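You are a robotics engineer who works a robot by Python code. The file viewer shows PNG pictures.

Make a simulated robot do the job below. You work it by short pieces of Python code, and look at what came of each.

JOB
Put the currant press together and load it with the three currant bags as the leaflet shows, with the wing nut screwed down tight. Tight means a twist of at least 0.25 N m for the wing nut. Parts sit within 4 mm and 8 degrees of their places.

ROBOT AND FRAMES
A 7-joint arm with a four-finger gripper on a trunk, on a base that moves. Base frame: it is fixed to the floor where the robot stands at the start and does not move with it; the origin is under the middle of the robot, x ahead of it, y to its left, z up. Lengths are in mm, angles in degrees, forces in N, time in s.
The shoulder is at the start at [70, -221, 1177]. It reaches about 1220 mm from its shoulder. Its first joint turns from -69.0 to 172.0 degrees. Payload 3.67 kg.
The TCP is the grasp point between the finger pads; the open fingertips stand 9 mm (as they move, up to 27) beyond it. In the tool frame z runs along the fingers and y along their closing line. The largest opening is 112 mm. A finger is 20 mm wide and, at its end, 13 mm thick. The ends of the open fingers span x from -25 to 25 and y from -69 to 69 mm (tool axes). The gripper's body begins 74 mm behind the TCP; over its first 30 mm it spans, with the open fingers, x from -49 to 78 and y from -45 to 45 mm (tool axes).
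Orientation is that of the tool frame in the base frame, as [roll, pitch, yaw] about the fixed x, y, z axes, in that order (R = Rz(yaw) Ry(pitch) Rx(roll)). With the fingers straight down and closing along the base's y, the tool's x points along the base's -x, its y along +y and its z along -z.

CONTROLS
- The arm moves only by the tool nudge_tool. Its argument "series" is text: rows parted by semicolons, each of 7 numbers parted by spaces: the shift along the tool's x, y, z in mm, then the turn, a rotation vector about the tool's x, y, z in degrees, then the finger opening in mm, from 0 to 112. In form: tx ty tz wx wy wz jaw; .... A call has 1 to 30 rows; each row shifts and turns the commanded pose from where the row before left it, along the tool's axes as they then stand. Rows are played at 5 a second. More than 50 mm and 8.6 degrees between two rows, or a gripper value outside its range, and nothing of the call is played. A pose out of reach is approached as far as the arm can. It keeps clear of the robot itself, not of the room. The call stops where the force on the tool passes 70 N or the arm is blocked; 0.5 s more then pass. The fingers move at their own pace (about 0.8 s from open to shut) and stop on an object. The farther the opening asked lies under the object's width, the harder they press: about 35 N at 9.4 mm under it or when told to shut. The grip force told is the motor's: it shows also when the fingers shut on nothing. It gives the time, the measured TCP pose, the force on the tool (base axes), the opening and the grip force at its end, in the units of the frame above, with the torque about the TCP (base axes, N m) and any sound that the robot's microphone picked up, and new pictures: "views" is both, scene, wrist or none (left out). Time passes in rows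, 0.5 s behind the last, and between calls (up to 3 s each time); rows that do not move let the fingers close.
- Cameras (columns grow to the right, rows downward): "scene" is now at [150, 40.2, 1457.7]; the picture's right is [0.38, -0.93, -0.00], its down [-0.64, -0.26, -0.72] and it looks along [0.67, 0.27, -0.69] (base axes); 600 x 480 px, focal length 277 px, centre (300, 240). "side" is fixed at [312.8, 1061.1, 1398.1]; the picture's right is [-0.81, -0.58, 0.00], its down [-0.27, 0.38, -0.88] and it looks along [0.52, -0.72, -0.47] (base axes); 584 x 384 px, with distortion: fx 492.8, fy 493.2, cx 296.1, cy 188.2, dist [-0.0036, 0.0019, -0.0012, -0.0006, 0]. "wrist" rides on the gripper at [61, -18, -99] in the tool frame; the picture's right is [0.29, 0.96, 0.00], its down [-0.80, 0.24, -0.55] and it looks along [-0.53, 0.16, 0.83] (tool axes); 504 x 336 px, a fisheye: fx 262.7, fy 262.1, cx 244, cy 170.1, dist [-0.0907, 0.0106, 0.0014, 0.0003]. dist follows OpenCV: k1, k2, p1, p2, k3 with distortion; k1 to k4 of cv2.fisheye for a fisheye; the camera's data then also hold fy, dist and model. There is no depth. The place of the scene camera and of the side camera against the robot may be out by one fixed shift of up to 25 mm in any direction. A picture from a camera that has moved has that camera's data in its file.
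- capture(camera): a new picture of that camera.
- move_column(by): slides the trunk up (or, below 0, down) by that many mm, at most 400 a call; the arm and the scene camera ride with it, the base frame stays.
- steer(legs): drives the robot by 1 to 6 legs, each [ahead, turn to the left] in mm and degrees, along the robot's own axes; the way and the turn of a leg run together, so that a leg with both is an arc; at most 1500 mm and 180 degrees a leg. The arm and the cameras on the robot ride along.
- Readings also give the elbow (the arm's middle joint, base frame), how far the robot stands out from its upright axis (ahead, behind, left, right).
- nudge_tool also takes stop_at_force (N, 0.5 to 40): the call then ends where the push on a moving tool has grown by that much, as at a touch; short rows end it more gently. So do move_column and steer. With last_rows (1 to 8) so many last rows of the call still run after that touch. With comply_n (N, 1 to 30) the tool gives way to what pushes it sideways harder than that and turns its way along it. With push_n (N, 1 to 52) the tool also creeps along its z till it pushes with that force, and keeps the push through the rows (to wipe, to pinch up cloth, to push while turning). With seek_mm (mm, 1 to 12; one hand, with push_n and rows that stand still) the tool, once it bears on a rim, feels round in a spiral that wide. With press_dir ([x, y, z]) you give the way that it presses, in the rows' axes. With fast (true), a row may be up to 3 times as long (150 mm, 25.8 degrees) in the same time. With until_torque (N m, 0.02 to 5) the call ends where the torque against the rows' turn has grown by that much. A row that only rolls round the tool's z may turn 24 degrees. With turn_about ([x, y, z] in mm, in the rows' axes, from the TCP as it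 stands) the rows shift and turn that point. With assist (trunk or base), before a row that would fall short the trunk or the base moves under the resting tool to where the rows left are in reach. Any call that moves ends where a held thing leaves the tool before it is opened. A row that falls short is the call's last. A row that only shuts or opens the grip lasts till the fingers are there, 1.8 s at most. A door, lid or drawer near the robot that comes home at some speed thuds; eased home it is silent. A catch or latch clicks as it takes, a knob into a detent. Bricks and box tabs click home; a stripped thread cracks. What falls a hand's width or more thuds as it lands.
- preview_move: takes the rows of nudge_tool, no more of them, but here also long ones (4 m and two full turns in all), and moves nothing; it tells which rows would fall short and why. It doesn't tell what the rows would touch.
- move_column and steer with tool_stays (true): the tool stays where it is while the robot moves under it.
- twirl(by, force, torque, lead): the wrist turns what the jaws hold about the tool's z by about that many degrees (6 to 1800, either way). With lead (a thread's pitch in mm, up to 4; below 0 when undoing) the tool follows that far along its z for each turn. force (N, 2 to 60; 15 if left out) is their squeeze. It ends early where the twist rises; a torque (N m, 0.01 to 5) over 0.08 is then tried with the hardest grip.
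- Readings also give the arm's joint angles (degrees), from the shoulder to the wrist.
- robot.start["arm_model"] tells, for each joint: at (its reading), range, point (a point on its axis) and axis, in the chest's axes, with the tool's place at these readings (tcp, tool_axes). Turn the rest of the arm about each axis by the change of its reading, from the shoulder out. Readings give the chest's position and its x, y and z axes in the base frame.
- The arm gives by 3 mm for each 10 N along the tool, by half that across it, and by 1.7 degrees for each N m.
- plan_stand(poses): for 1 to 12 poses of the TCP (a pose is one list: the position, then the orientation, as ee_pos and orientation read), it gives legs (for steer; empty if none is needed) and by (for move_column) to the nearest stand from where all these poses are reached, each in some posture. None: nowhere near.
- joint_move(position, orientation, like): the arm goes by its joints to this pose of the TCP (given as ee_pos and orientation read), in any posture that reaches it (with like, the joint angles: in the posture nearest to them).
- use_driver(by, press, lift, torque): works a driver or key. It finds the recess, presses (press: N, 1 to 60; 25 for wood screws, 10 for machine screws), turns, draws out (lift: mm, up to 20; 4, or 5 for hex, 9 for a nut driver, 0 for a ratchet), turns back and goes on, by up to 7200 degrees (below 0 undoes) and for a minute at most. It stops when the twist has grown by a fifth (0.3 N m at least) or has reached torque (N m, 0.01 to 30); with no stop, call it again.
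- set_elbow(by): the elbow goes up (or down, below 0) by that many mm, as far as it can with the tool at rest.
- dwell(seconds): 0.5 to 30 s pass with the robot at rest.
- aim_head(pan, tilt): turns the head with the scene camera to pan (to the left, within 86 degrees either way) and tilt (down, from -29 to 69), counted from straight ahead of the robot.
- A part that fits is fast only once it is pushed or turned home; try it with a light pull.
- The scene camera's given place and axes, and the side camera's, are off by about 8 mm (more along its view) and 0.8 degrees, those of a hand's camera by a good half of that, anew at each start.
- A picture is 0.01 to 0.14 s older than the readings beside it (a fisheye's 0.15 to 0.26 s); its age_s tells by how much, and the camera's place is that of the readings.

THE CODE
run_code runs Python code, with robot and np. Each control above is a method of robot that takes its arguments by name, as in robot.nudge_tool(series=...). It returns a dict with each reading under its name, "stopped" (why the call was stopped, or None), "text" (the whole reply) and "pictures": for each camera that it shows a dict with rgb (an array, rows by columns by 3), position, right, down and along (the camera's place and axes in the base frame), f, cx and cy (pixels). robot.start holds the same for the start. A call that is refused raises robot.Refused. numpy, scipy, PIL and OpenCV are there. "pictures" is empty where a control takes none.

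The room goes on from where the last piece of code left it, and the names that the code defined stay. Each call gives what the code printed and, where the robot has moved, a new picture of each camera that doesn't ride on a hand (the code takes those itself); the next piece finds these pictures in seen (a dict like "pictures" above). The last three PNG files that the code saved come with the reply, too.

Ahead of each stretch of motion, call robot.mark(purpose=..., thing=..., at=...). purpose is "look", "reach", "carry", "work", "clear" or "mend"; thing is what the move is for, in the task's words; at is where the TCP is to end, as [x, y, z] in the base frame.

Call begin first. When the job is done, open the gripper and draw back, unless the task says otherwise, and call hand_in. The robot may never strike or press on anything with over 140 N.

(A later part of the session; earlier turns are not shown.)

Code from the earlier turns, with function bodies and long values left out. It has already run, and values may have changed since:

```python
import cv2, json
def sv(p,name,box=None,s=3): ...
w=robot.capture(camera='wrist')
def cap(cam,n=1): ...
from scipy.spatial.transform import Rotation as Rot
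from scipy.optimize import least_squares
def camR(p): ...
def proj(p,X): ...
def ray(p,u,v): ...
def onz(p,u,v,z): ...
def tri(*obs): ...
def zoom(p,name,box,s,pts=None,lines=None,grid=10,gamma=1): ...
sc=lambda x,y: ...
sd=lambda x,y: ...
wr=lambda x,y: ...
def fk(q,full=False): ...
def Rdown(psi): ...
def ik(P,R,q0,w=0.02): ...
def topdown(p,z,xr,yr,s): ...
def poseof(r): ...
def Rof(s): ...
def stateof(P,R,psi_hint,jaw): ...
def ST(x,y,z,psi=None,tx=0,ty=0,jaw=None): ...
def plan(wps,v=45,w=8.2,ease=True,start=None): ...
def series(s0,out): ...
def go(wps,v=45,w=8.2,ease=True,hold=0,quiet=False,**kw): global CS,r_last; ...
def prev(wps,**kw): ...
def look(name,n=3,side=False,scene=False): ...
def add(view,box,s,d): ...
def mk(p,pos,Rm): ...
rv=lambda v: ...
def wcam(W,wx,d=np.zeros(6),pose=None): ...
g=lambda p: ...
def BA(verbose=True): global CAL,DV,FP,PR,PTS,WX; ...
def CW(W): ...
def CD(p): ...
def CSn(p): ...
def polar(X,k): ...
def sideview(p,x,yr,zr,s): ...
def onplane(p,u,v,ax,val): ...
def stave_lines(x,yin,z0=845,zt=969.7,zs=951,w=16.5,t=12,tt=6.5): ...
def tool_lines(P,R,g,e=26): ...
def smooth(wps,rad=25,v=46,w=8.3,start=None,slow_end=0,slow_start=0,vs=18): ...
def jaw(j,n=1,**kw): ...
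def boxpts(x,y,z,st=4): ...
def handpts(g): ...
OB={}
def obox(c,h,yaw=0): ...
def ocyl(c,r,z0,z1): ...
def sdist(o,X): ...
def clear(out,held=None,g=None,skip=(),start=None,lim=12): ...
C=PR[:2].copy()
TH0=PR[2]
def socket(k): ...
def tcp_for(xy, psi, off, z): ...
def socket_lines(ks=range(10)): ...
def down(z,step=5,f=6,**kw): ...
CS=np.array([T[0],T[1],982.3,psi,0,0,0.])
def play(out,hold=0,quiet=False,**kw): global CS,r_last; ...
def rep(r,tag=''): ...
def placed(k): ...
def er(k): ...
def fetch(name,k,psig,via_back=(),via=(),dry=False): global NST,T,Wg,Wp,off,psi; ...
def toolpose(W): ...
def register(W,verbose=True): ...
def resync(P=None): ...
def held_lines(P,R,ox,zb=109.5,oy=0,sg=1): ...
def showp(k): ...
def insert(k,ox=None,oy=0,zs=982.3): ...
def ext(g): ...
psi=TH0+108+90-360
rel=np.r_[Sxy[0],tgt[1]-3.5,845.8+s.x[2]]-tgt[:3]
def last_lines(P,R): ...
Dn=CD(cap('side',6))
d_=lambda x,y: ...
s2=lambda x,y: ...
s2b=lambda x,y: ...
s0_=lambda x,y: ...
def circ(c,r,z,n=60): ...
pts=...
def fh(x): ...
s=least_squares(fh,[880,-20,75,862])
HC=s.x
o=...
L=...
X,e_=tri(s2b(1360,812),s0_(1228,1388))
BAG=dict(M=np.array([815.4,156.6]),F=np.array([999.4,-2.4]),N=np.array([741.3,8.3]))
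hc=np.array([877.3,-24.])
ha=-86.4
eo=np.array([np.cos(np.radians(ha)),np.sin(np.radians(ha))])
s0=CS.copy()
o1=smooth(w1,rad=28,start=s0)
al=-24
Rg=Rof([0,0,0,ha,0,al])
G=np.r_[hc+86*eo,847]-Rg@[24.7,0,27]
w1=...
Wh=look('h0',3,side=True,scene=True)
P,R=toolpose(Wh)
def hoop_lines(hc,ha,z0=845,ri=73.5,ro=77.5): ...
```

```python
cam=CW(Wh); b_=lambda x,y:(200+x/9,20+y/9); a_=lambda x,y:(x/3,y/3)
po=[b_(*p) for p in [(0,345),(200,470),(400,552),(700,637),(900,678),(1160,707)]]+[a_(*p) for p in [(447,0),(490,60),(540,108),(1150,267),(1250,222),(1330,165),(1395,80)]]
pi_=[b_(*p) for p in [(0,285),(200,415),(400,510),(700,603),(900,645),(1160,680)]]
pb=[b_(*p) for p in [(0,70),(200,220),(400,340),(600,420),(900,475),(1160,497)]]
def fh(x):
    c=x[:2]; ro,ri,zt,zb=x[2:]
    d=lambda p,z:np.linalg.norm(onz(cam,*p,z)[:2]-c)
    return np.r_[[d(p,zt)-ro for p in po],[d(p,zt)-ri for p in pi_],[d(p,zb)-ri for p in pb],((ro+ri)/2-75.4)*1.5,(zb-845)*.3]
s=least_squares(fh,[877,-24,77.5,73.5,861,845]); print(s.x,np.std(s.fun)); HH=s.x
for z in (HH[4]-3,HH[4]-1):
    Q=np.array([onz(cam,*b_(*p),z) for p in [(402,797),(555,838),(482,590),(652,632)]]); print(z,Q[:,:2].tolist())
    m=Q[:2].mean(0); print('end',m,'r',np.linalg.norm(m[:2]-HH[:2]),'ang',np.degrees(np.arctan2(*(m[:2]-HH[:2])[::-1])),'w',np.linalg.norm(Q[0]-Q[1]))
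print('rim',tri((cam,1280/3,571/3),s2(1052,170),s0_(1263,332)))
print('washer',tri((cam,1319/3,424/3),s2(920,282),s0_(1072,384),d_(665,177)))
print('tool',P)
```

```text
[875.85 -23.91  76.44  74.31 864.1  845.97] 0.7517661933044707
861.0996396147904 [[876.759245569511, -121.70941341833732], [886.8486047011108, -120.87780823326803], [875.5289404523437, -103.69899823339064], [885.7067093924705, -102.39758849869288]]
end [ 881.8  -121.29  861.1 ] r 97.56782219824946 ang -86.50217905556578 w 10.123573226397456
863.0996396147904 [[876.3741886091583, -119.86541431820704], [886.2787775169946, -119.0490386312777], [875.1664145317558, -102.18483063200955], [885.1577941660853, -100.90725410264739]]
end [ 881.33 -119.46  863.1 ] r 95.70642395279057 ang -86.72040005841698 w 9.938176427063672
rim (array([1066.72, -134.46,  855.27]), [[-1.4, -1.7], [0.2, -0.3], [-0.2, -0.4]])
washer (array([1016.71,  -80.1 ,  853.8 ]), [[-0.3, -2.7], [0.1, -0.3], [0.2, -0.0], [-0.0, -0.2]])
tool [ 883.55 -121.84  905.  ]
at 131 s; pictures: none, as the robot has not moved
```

```python
CS[:3]=P
G=np.array([881.3,-110.8,848.3])-Rg@[24.7,0,27]; print(G)
out=[np.r_[G[:2],z,CS[3:]] for z in np.linspace(CS[2],G[2],6)[1:]]
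r=play(out,hold=1,stop_at_force=5)
Wh1=look('h1',3,side=True); P,R=toolpose(Wh1)
zoom(CW(Wh1),'a.png',(190,50,340,180),9,lines=hoop_lines(np.array([876.2,-24.8]),-86.5,z0=846))
zoom(CD(Wh1['side']),'b.png',(325,115,405,180),14,lines=tool_lines(P,R,28,27))
```

```text
[ 882.03 -122.36  883.01]
t 133.0  | meas [ 882.5 -121.5  883.6  -86.4   -0.1  -23.8   28. ] d [ 0.5  0.9  0.6  0.  -0.1  0.2] F [-0.1, -0.2, 0.5] T [-0.02, 0.0, 0.0] grip 0.0 J [116, 58, 42, 97, 80, 77, -55]
at 133 s; pictures: scene, side, a.png, b.png
```

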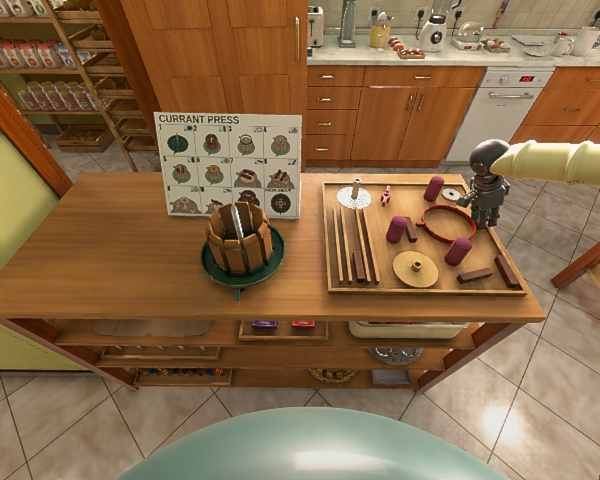

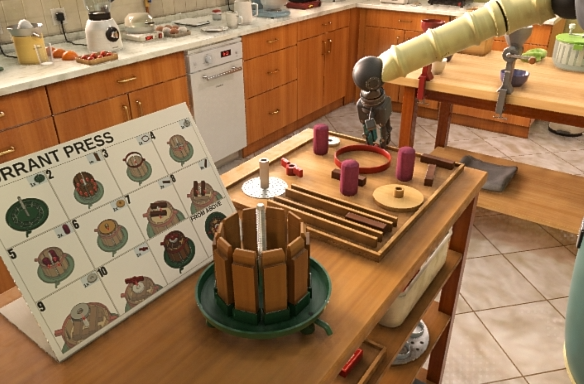

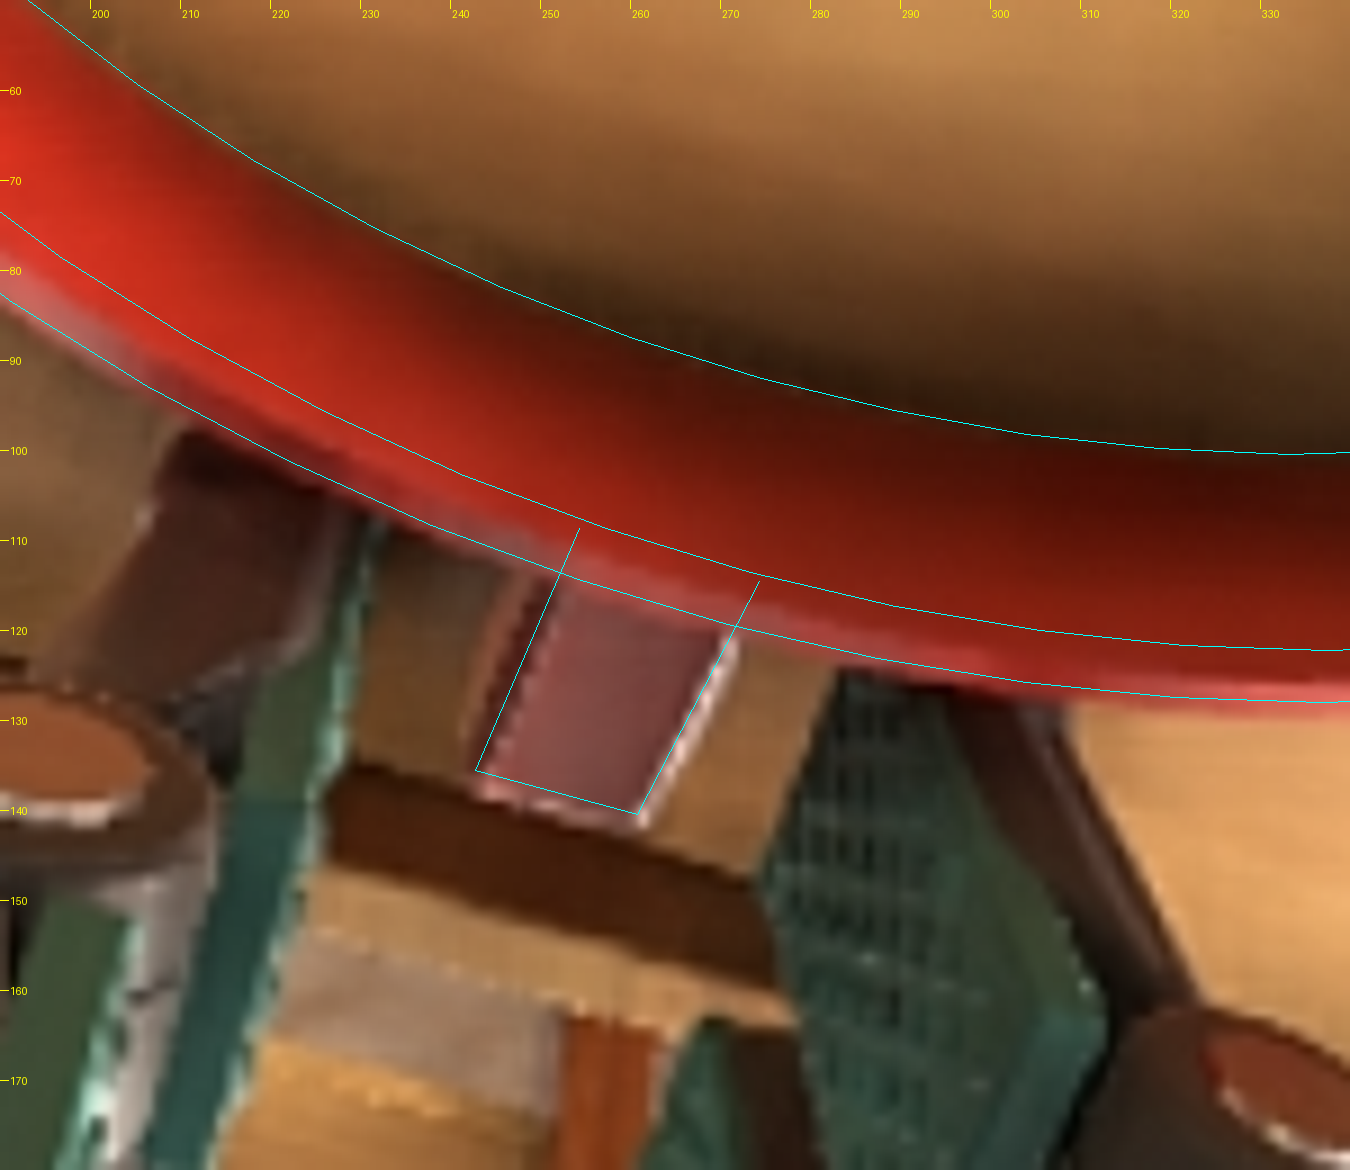

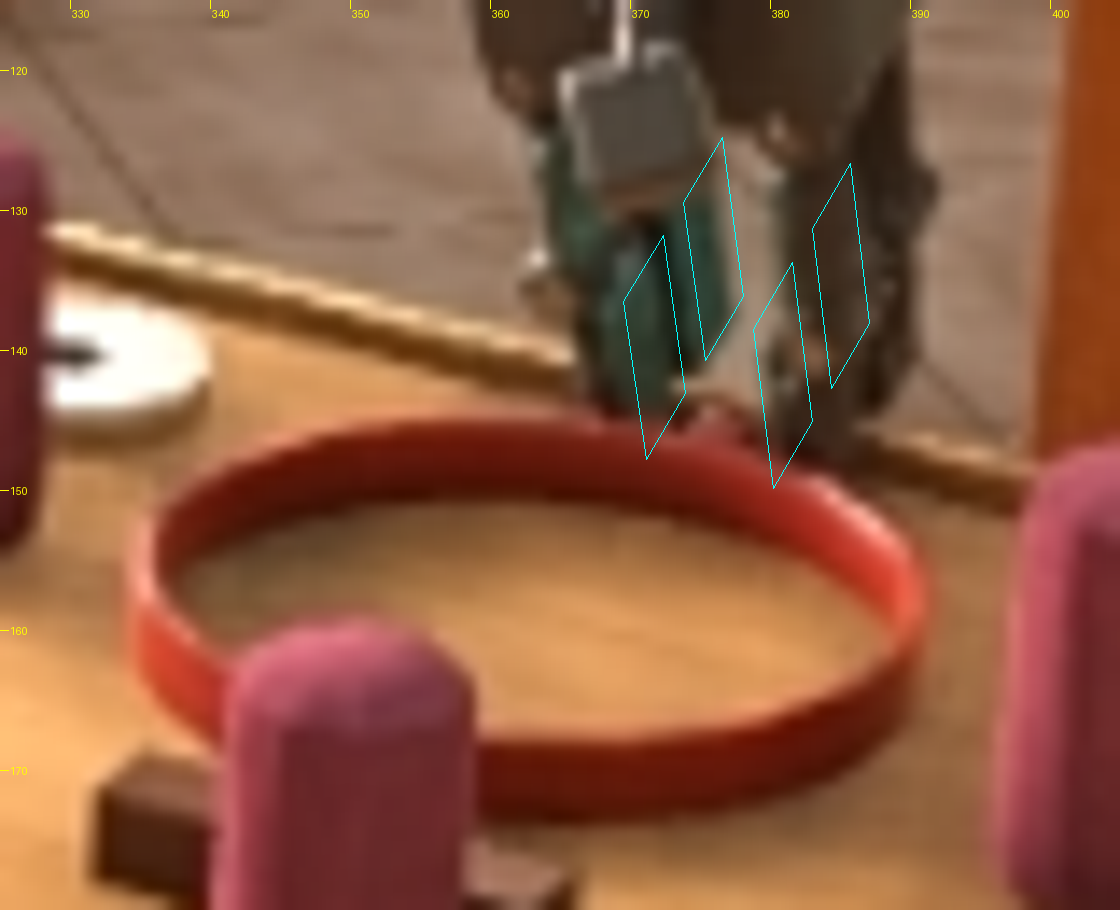

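```python
CS[:3]=P
r=jaw(0); assert 8<r['grip_width']<12
Wh2=look('h2',2); P,R=toolpose(Wh2)
rel=np.array([876.2,-24.8,846])-P; print(rel)
psi=TH0-90; Rz=lambda a:Rot.from_euler('z',a,degrees=True).as_matrix()
Th=np.r_[C,976.5]-Rz(psi-ha)@rel; print(Th)
heldH=(np.vstack([circ([876.2,-24.8],r_,z) for r_ in (74,77) for z in (846,863)]+[np.array([[870.2,73,850]])])-P)@Rg
OB.pop('hoop')
w=[ST(CS[0],CS[1],1010,ha,0,al,jaw=0),ST(800,250,1110,-89,0,al),ST(Th[0],Th[1],1115,psi,0,al),ST(Th[0],Th[1],Th[2]+29,psi,0,al)]
o=smooth(w,rad=30,v=40,vs=12); clear(o,heldH,10,lim=25,skip=('floor',))
robot.mark(purpose='carry',thing='hoop',at=list(Th))
r=play(o,hold=1)
Wh3=look('h3',3,side=True,scene=True); P,R=toolpose(Wh3)
def heldhoop(P,R): return [((l-np.array([876.2,-24.8,846])+rel)@Rg)@R.T+P for l in hoop_lines(np.array([876.2,-24.8]),-86.5,z0=846,ri=74.2,ro=76.6)]
zoom(CW(Wh3),'a.png',(60,0,480,220),3.6,lines=heldhoop(P,R))
zoom(CD(Wh3['side']),'b.png',(190,170,340,300),10,lines=heldhoop(P,R),gamma=.8)
zoom(CSn(Wh3['scene']),'c.png',(180,170,310,290),9,lines=heldhoop(P,R),gamma=.8)
```

```text
t 134.2  | meas [ 882.  -122.1  885.2  -86.3   -0.2  -24.2   12.1] d [-0.1 -0.6  1.7  0.1 -0.2 -0.2] F [0.2, 0.4, 0.2] T [-0.13, 0.0, -0.02] grip 34.8 J [117, 58, 42, 97, 80, 77, -55]
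Traceback (most recent call last):
  File "code46", line 3, in <module>
    r=jaw(0); assert 8<r['grip_width']<12
                     ^^^^^^^^^^^^^^^^^^^^
AssertionError
at 134 s; pictures: scene, side
```

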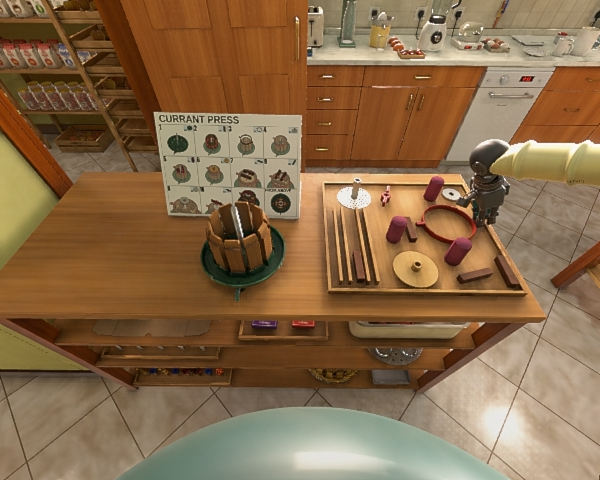

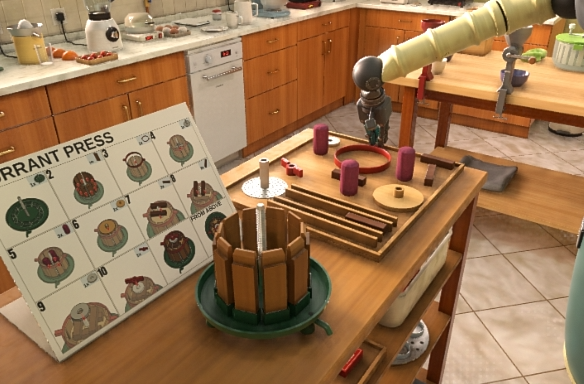

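```python
Wh2=look('h2',3,side=True); P,R=toolpose(Wh2); print(P)
zoom(CW(Wh2),'a.png',(190,50,340,180),9,gamma=.8)
```

```text
[ 882.22 -122.17  884.24]
at 134 s; pictures: a.png
```

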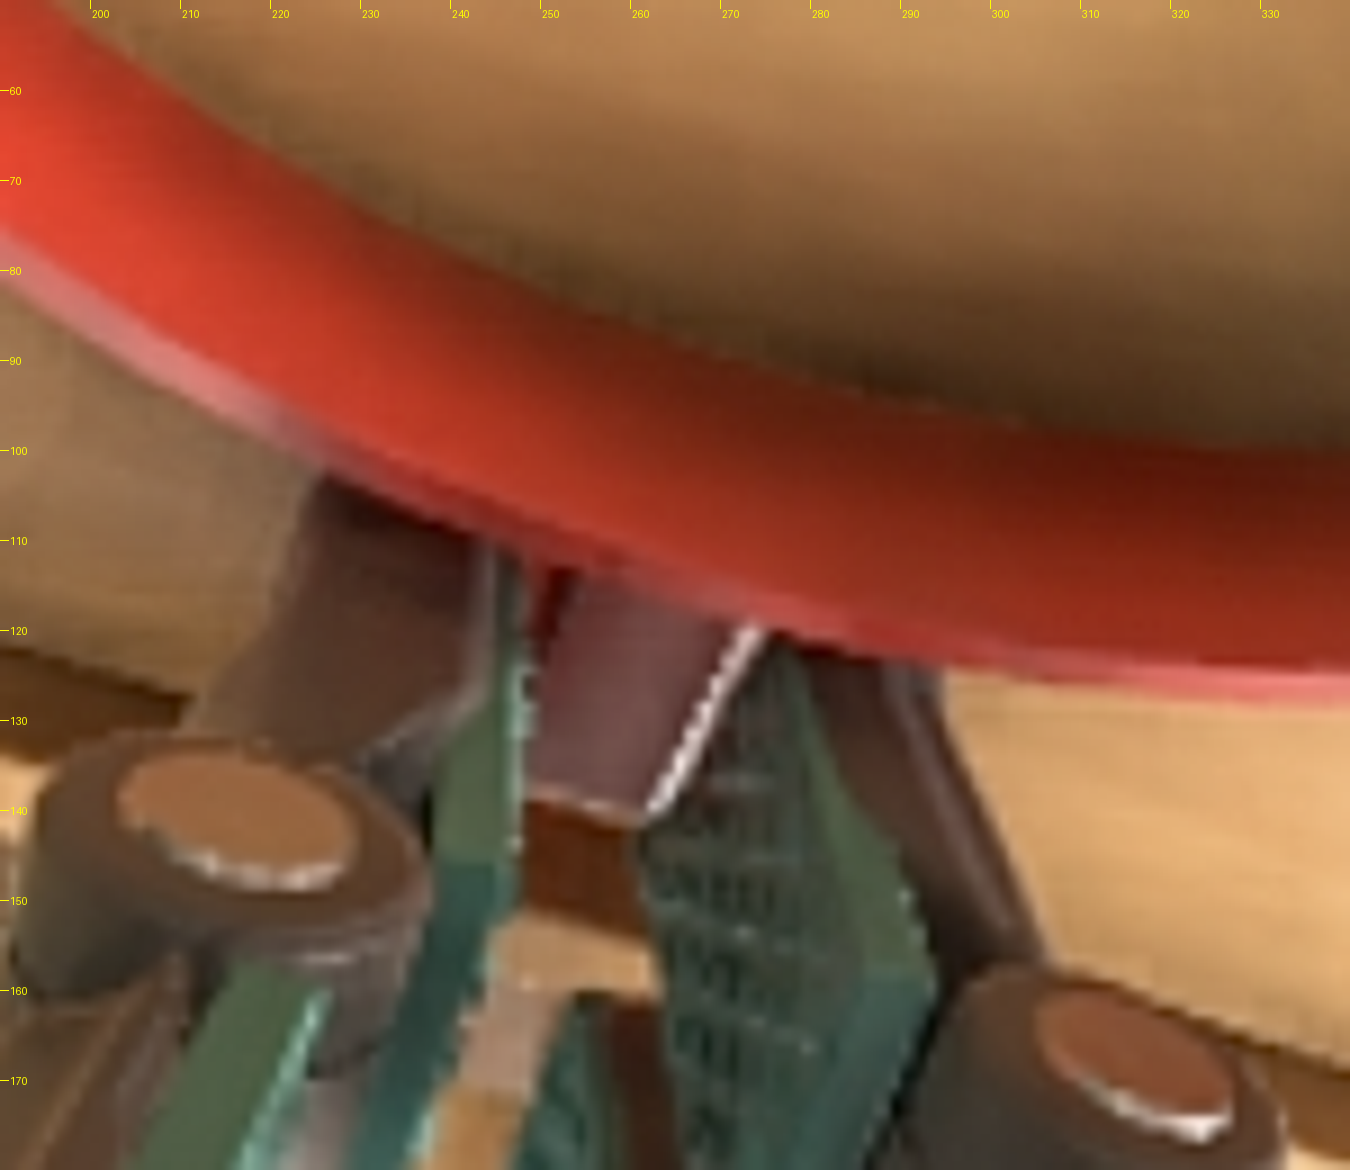

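```python
rel=np.array([876.2,-24.8,846])-P; print(rel)
psi=TH0-90; Rz=lambda a:Rot.from_euler('z',a,degrees=True).as_matrix()
Th=np.r_[C,976.5]-Rz(psi-ha)@rel; print(Th)
heldH=(np.vstack([circ([876.2,-24.8],r_,z) for r_ in (74,77) for z in (846,863)]+[np.array([[870.2,73,850]])])-P)@Rg
OB.pop('hoop')
w=[ST(CS[0],CS[1],1010,ha,0,al,jaw=0),ST(800,250,1110,-89,0,al),ST(Th[0],Th[1],1120,psi,0,al),ST(Th[0],Th[1],Th[2]+31,psi,0,al)]
o=smooth(w,rad=30,v=40,vs=12); c=clear(o,heldH,10,lim=25,skip=('floor','rimR')); assert c>6
robot.mark(purpose='carry',thing='hoop',at=list(Th))
r=play(o,hold=1)
Wh3=look('h3',3,side=True,scene=True); P,R=toolpose(Wh3)
def heldhoop(P,R): return [((l-np.array([876.2,-24.8,846])+rel)@Rg)@R.T+P for l in hoop_lines(np.array([876.2,-24.8]),-86.5,z0=846,ri=74.2,ro=76.6)]
zoom(CW(Wh3),'a.png',(60,0,480,220),3.6,lines=heldhoop(P,R))
zoom(CD(Wh3['side']),'b.png',(190,170,340,300),10,lines=heldhoop(P,R),gamma=.8)
zoom(CSn(Wh3['scene']),'c.png',(180,170,310,290),9,lines=heldhoop(P,R),gamma=.8)
```

```text
[ -6.02  97.37 -38.24]
[ 734.67  480.25 1014.74]
rows 23 close: {('held', 'S2'): (11.0, 22), ('held', 'S1'): (11.0, 22), ('held', 'S0'): (11.0, 22), ('held', 'S9'): (11.0, 22), ('held', 'S8'): (11.0, 22), ('held', 'S7'): (11.0, 22), ('held', 'S6'): (11.0, 22), ('held', 'S5'): (11.0, 22), ('held', 'S4'): (11.0, 22), ('held', 'S3'): (11.0, 22), ('hand', 'S8'): (16.6, 22), ('hand', 'S7'): (16.6, 22), ('held', 'b2'): (16.8, 0)}
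t 139.5  | meas [ 733.6  480.  1052.2  -90.1   -0.1  -23.9   12.1] d [-1.1 -0.3  6.5  0.2 -0.1  0.1] F [-0.2, 2.5, 5.7] T [0.12, 0.03, -0.02] grip 35.4 J [122, 12, 64, 106, 114, 90, -6]
at 139 s; pictures: scene, side, a.png, b.png, c.png
```

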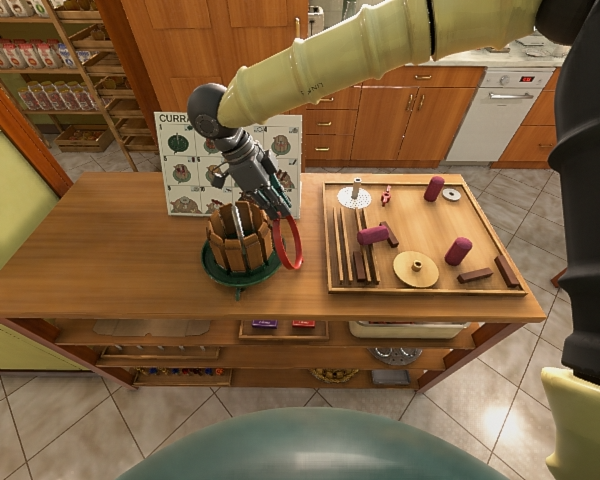

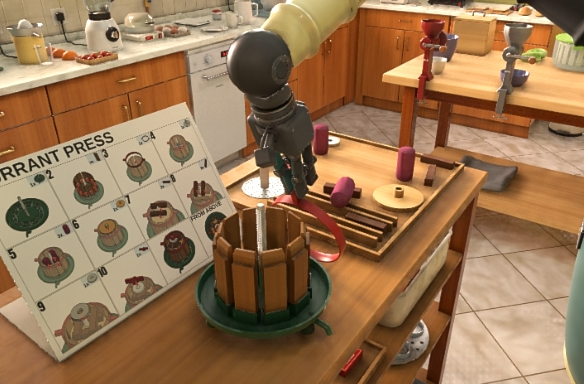

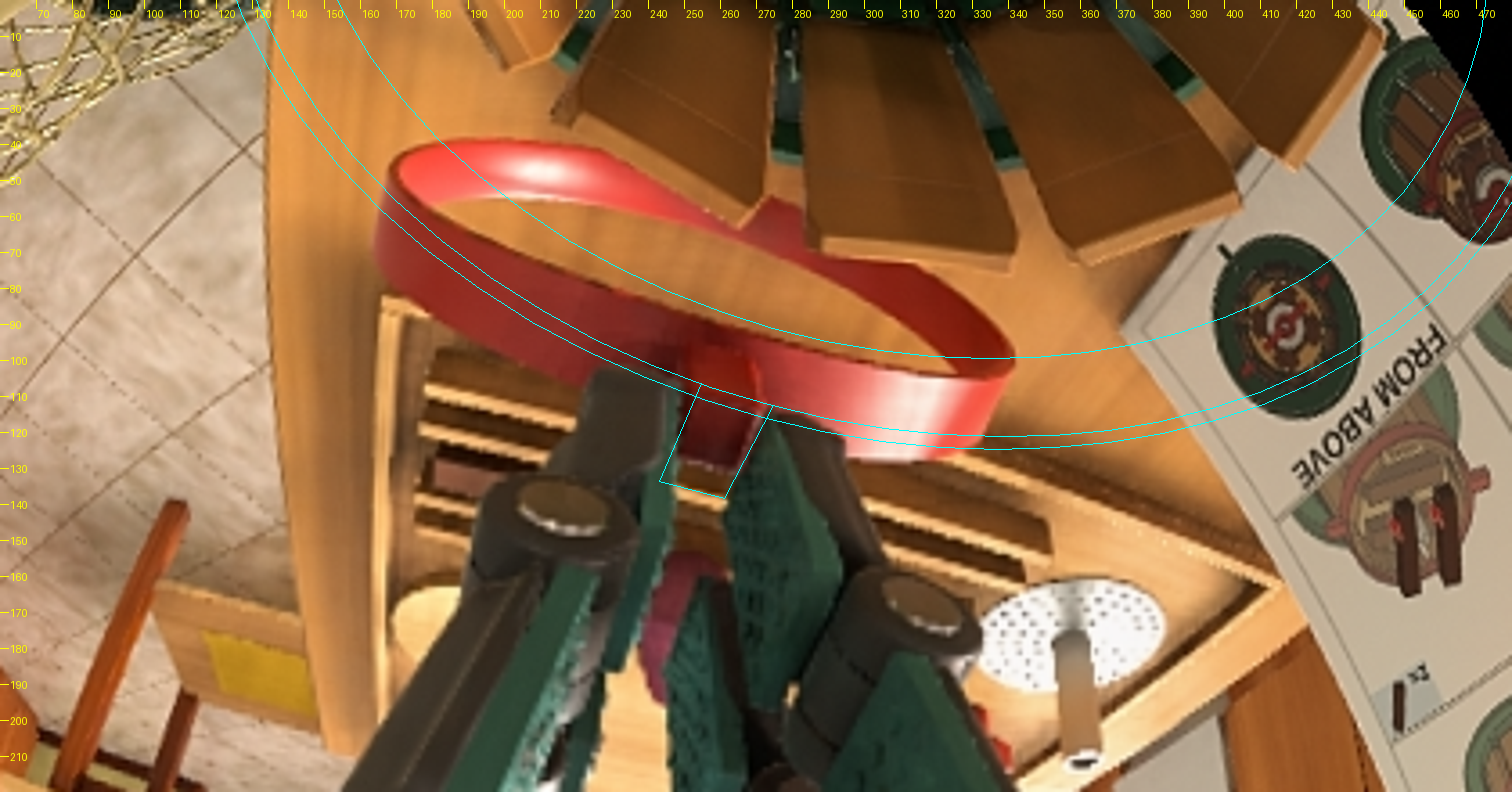

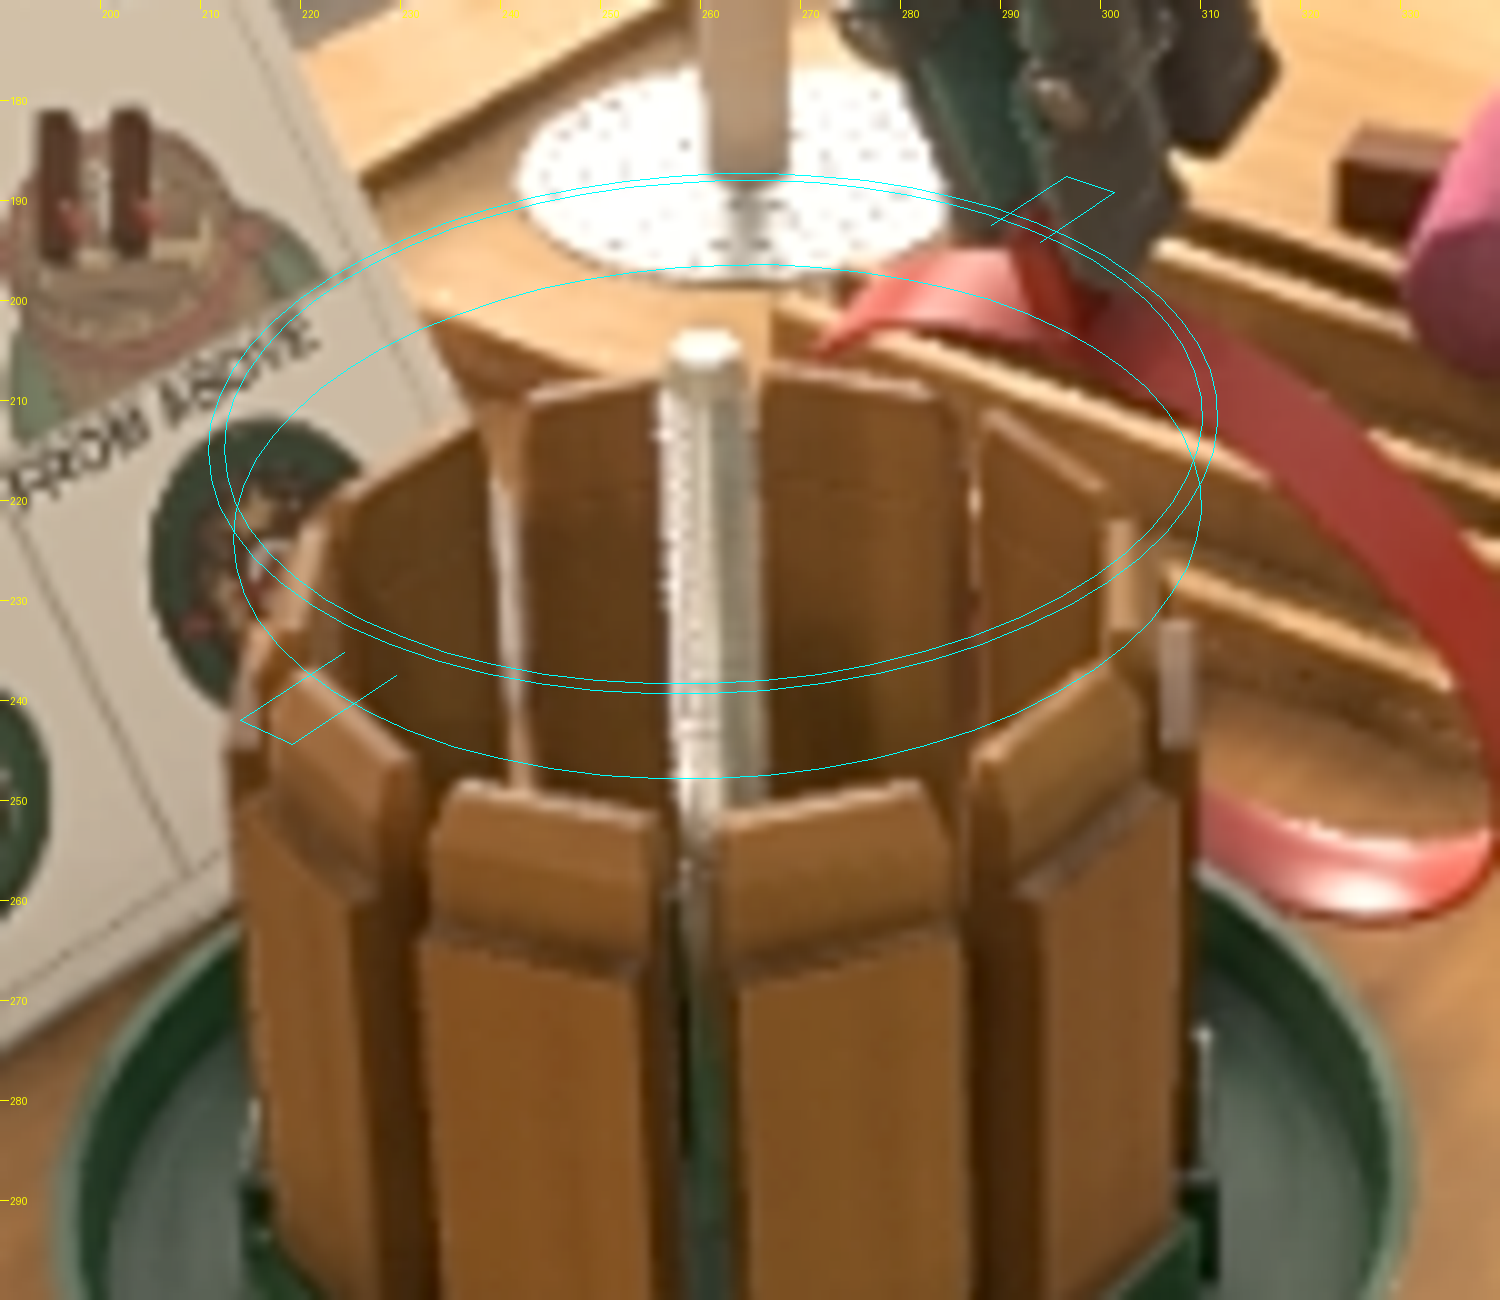

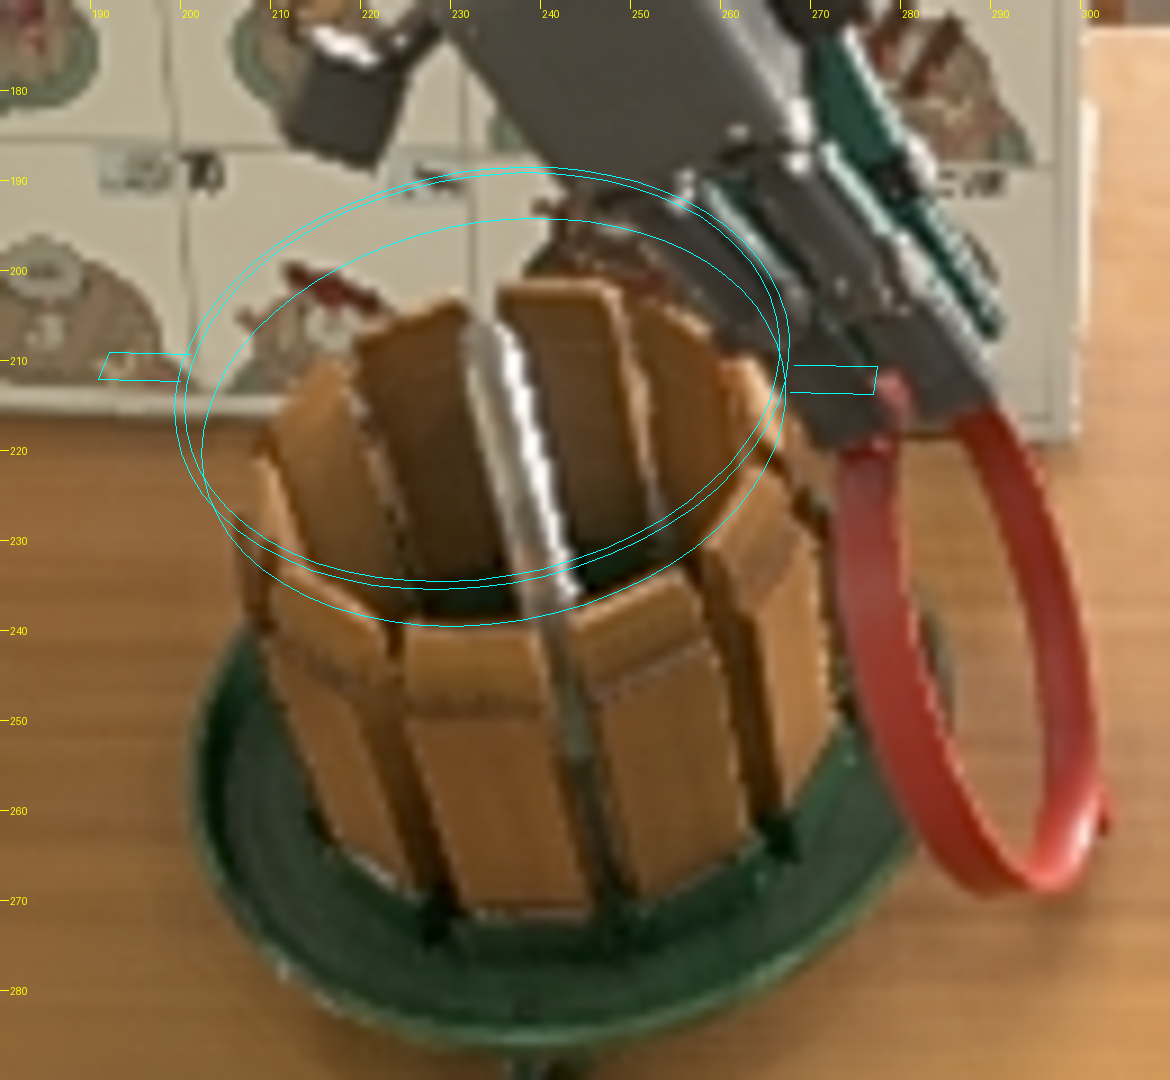

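```python
cw,cd,cs=CW(Wh3),CD(Wh3['side']),CSn(Wh3['scene'])
def redmask(p):
    a=p['rgb'].astype(float); return (a[...,0]>1.9*a[...,1])&(a[...,0]>1.6*a[...,2])&(a[...,2]>.55*a[...,1])
def hoop_model(pivot,phi,yaw=-90.3,rg=92,H=18,lug=(-5.5,5.5)):
    # phi: 0 = level, far end toward the tool's +x side; 90 = hanging
    u=Rz(yaw)@np.array([-np.cos(np.radians(phi)),0,-np.sin(np.radians(phi))]); t=Rz(yaw)@[0,1,0]; n=Rz(yaw)@np.array([-np.sin(np.radians(phi)),0,np.cos(np.radians(phi))])
    c=np.array(pivot)+rg*u; a=np.linspace(0,2*np.pi,61)[:,None]
    L=[c+76.6*(np.cos(a)*u+np.sin(a)*t)+h*n for h in (-H/2,H/2)]
    for s in (1,-1):
        for b in (6,-6): L.append(np.array([c+s*u*r_+t*b+h*n for r_,h in ((76.6,lug[0]),(98,lug[0]),(98,lug[1]),(76.6,lug[1]))]))
    return L
piv=P+R@[19,0,22]; print(P,piv)
L=hoop_model(piv,103)
a=zoom(cw,None,(150,20,360,160),7,lines=L); a.save('a.png')
zoom(cd,'b.png',(260,160,400,280),10,lines=L); zoom(cs,'c.png',(255,185,420,290),9,lines=L)
# did the press move?
print(cv2.phaseCorrelate(g(Wh['side'])[280:345,190:340].astype(np.float32),g(Wh3['side'])[280:345,190:340].astype(np.float32)))
```

```text
[ 732.75  480.42 1051.85] [ 732.81  488.83 1024.02]
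((-0.027277395877078447, -0.0076993785333385745), 0.9782023297415839)
at 139 s; pictures: a.png, b.png, c.png
```

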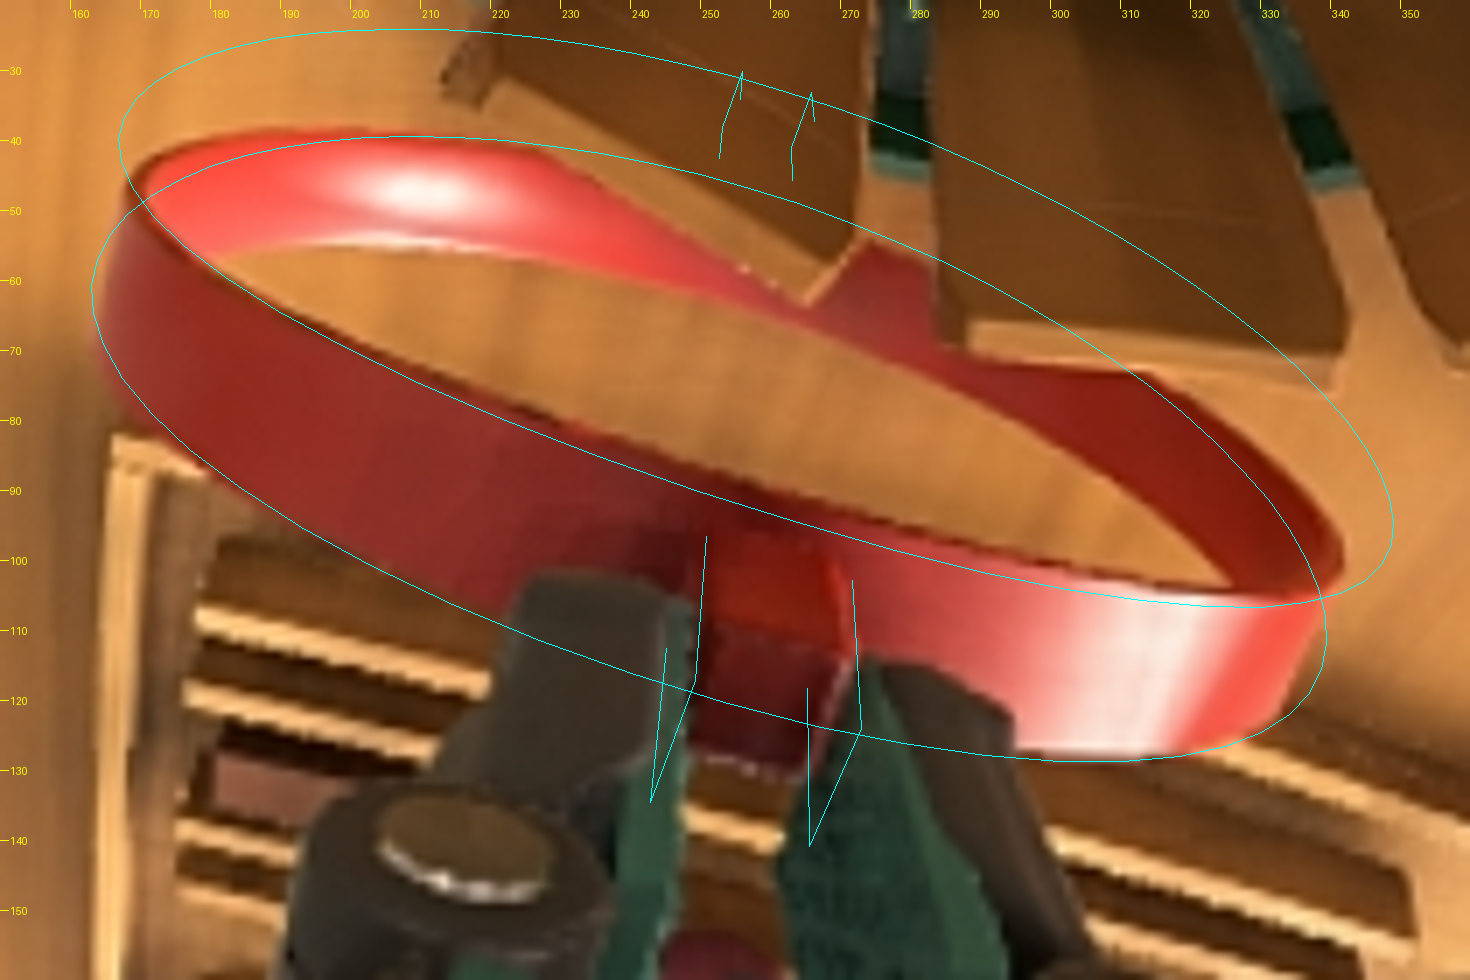

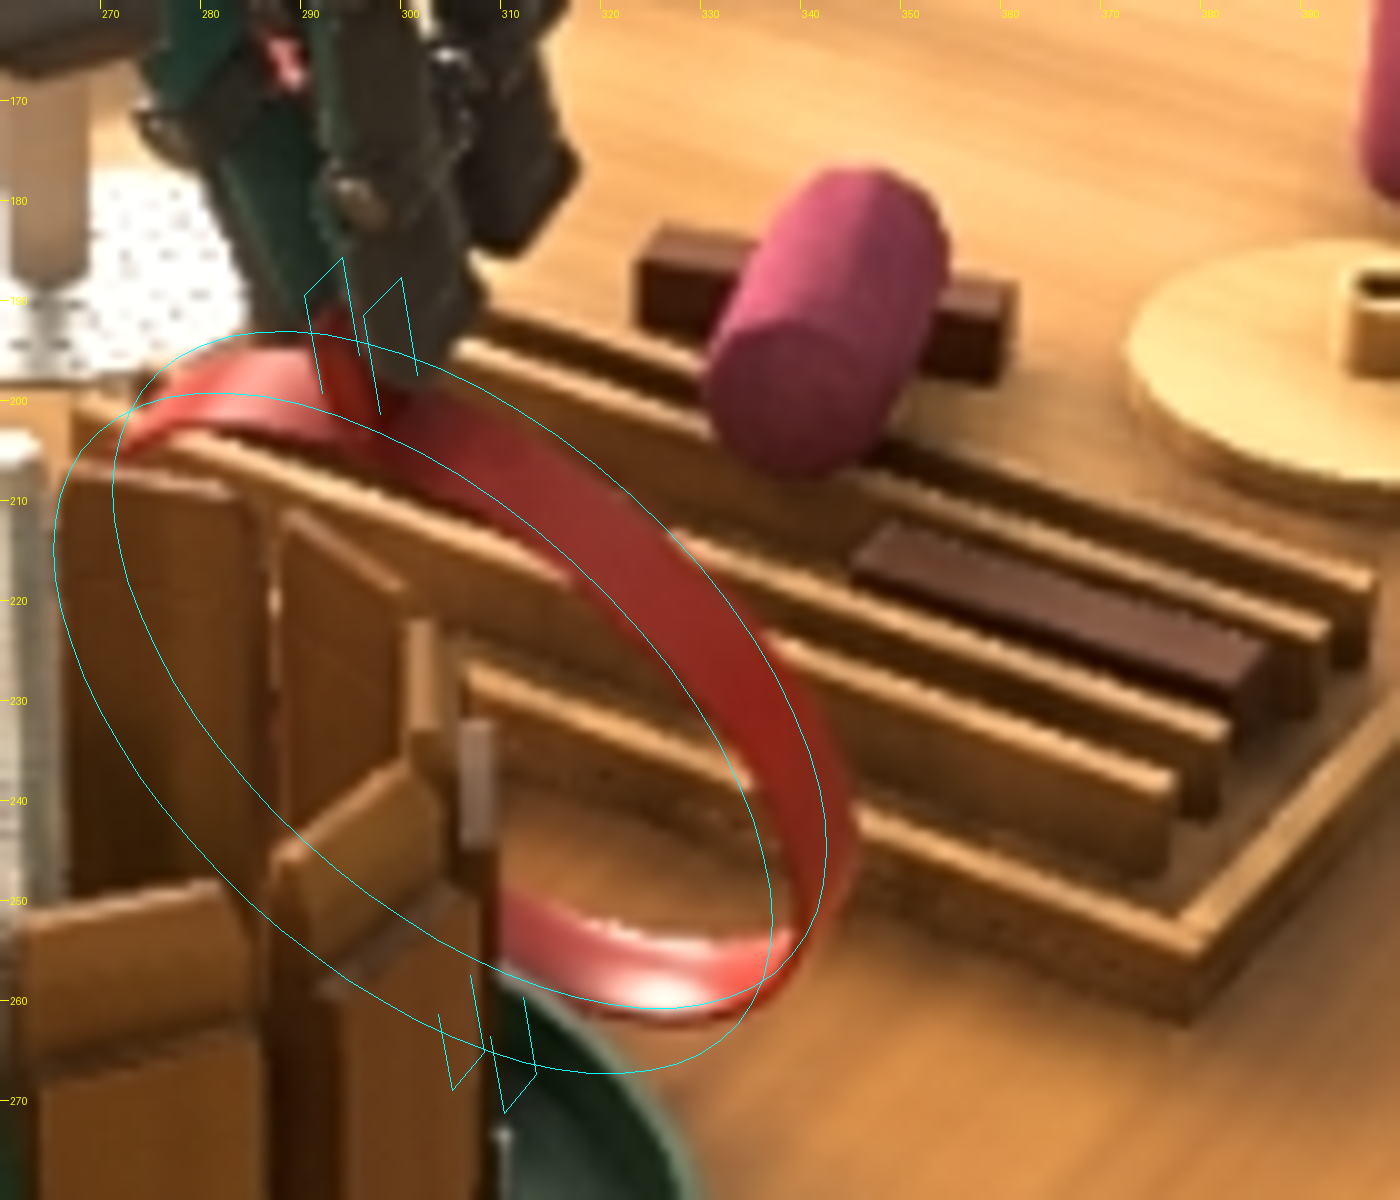

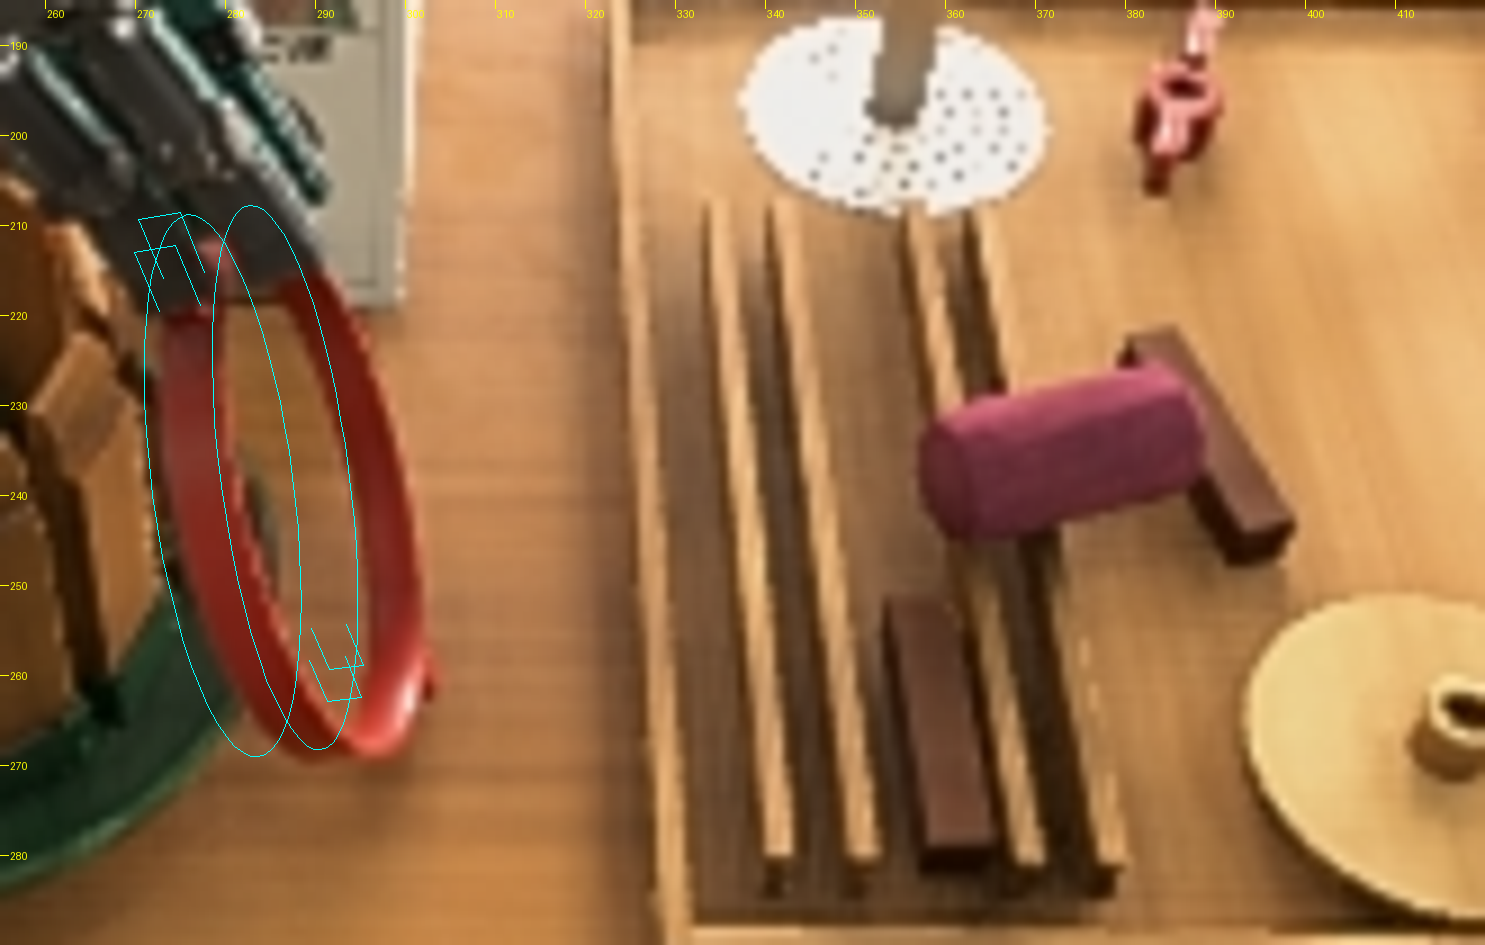

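```python
CS[:3]=P; CS[2]-=3
w=[ST(733,474,1110,psi,0,-24,jaw=0),ST(730,480,1285,psi,0,-15),ST(722,720,1285,psi,0,8),ST(720,860,1130,psi,0,25),ST(720,865,1085,psi,0,25)]
o=smooth(w,rad=40,v=36,vs=10); print(len(o),prev(w))
for s_ in o[::2]: print(s_[:3].round(),s_[5].round(),end=' | ')
robot.mark(purpose='mend',thing='hoop',at=[720,865,1085])
r=play(o,hold=3); print(r.get('mean force'))
Wh4=look('h4',3,side=True,scene=True); P,R=toolpose(Wh4); piv=P+R@[18,0,24]
L=hoop_model(piv,60,rg=94)
zoom(CW(Wh4),'a.png',(130,0,380,170),6,lines=L); zoom(CD(Wh4['side']),'b.png',(0,150,330,384),4.5,lines=L); zoom(CSn(Wh4['scene']),'c.png',(20,130,220,300),7,lines=L)
```

```text
22 every row is in reach
[ 733.  479. 1065.] -24.0 | [ 733.  475. 1129.] -23.0 | [ 731.  477. 1199.] -19.0 | [ 730.  483. 1269.] -16.0 | [ 728.  546. 1285.] -9.0 | [ 725.  616. 1285.] -2.0 | [ 723.  686. 1285.] 5.0 | [ 722.  747. 1255.] 11.0 | [ 721.  794. 1203.] 17.0 | [ 720.  840. 1151.] 23.0 | [ 720.  863. 1098.] 25.0 | t 145.3  | meas [ 721.1  862.2 1084.6  -90.     0.3   24.7   12.1] d [ 1.1 -2.8 -0.4  0.3  0.3 -0.3] F [-0.6, 0.1, -2.5] T [-0.15, -0.01, 0.02] grip 34.5 J [113, -6, 78, 85, 116, 53, -2]
[-0.25, -0.14, -2.59]
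at 145 s; pictures: scene, side, a.png, b.png, c.png
```

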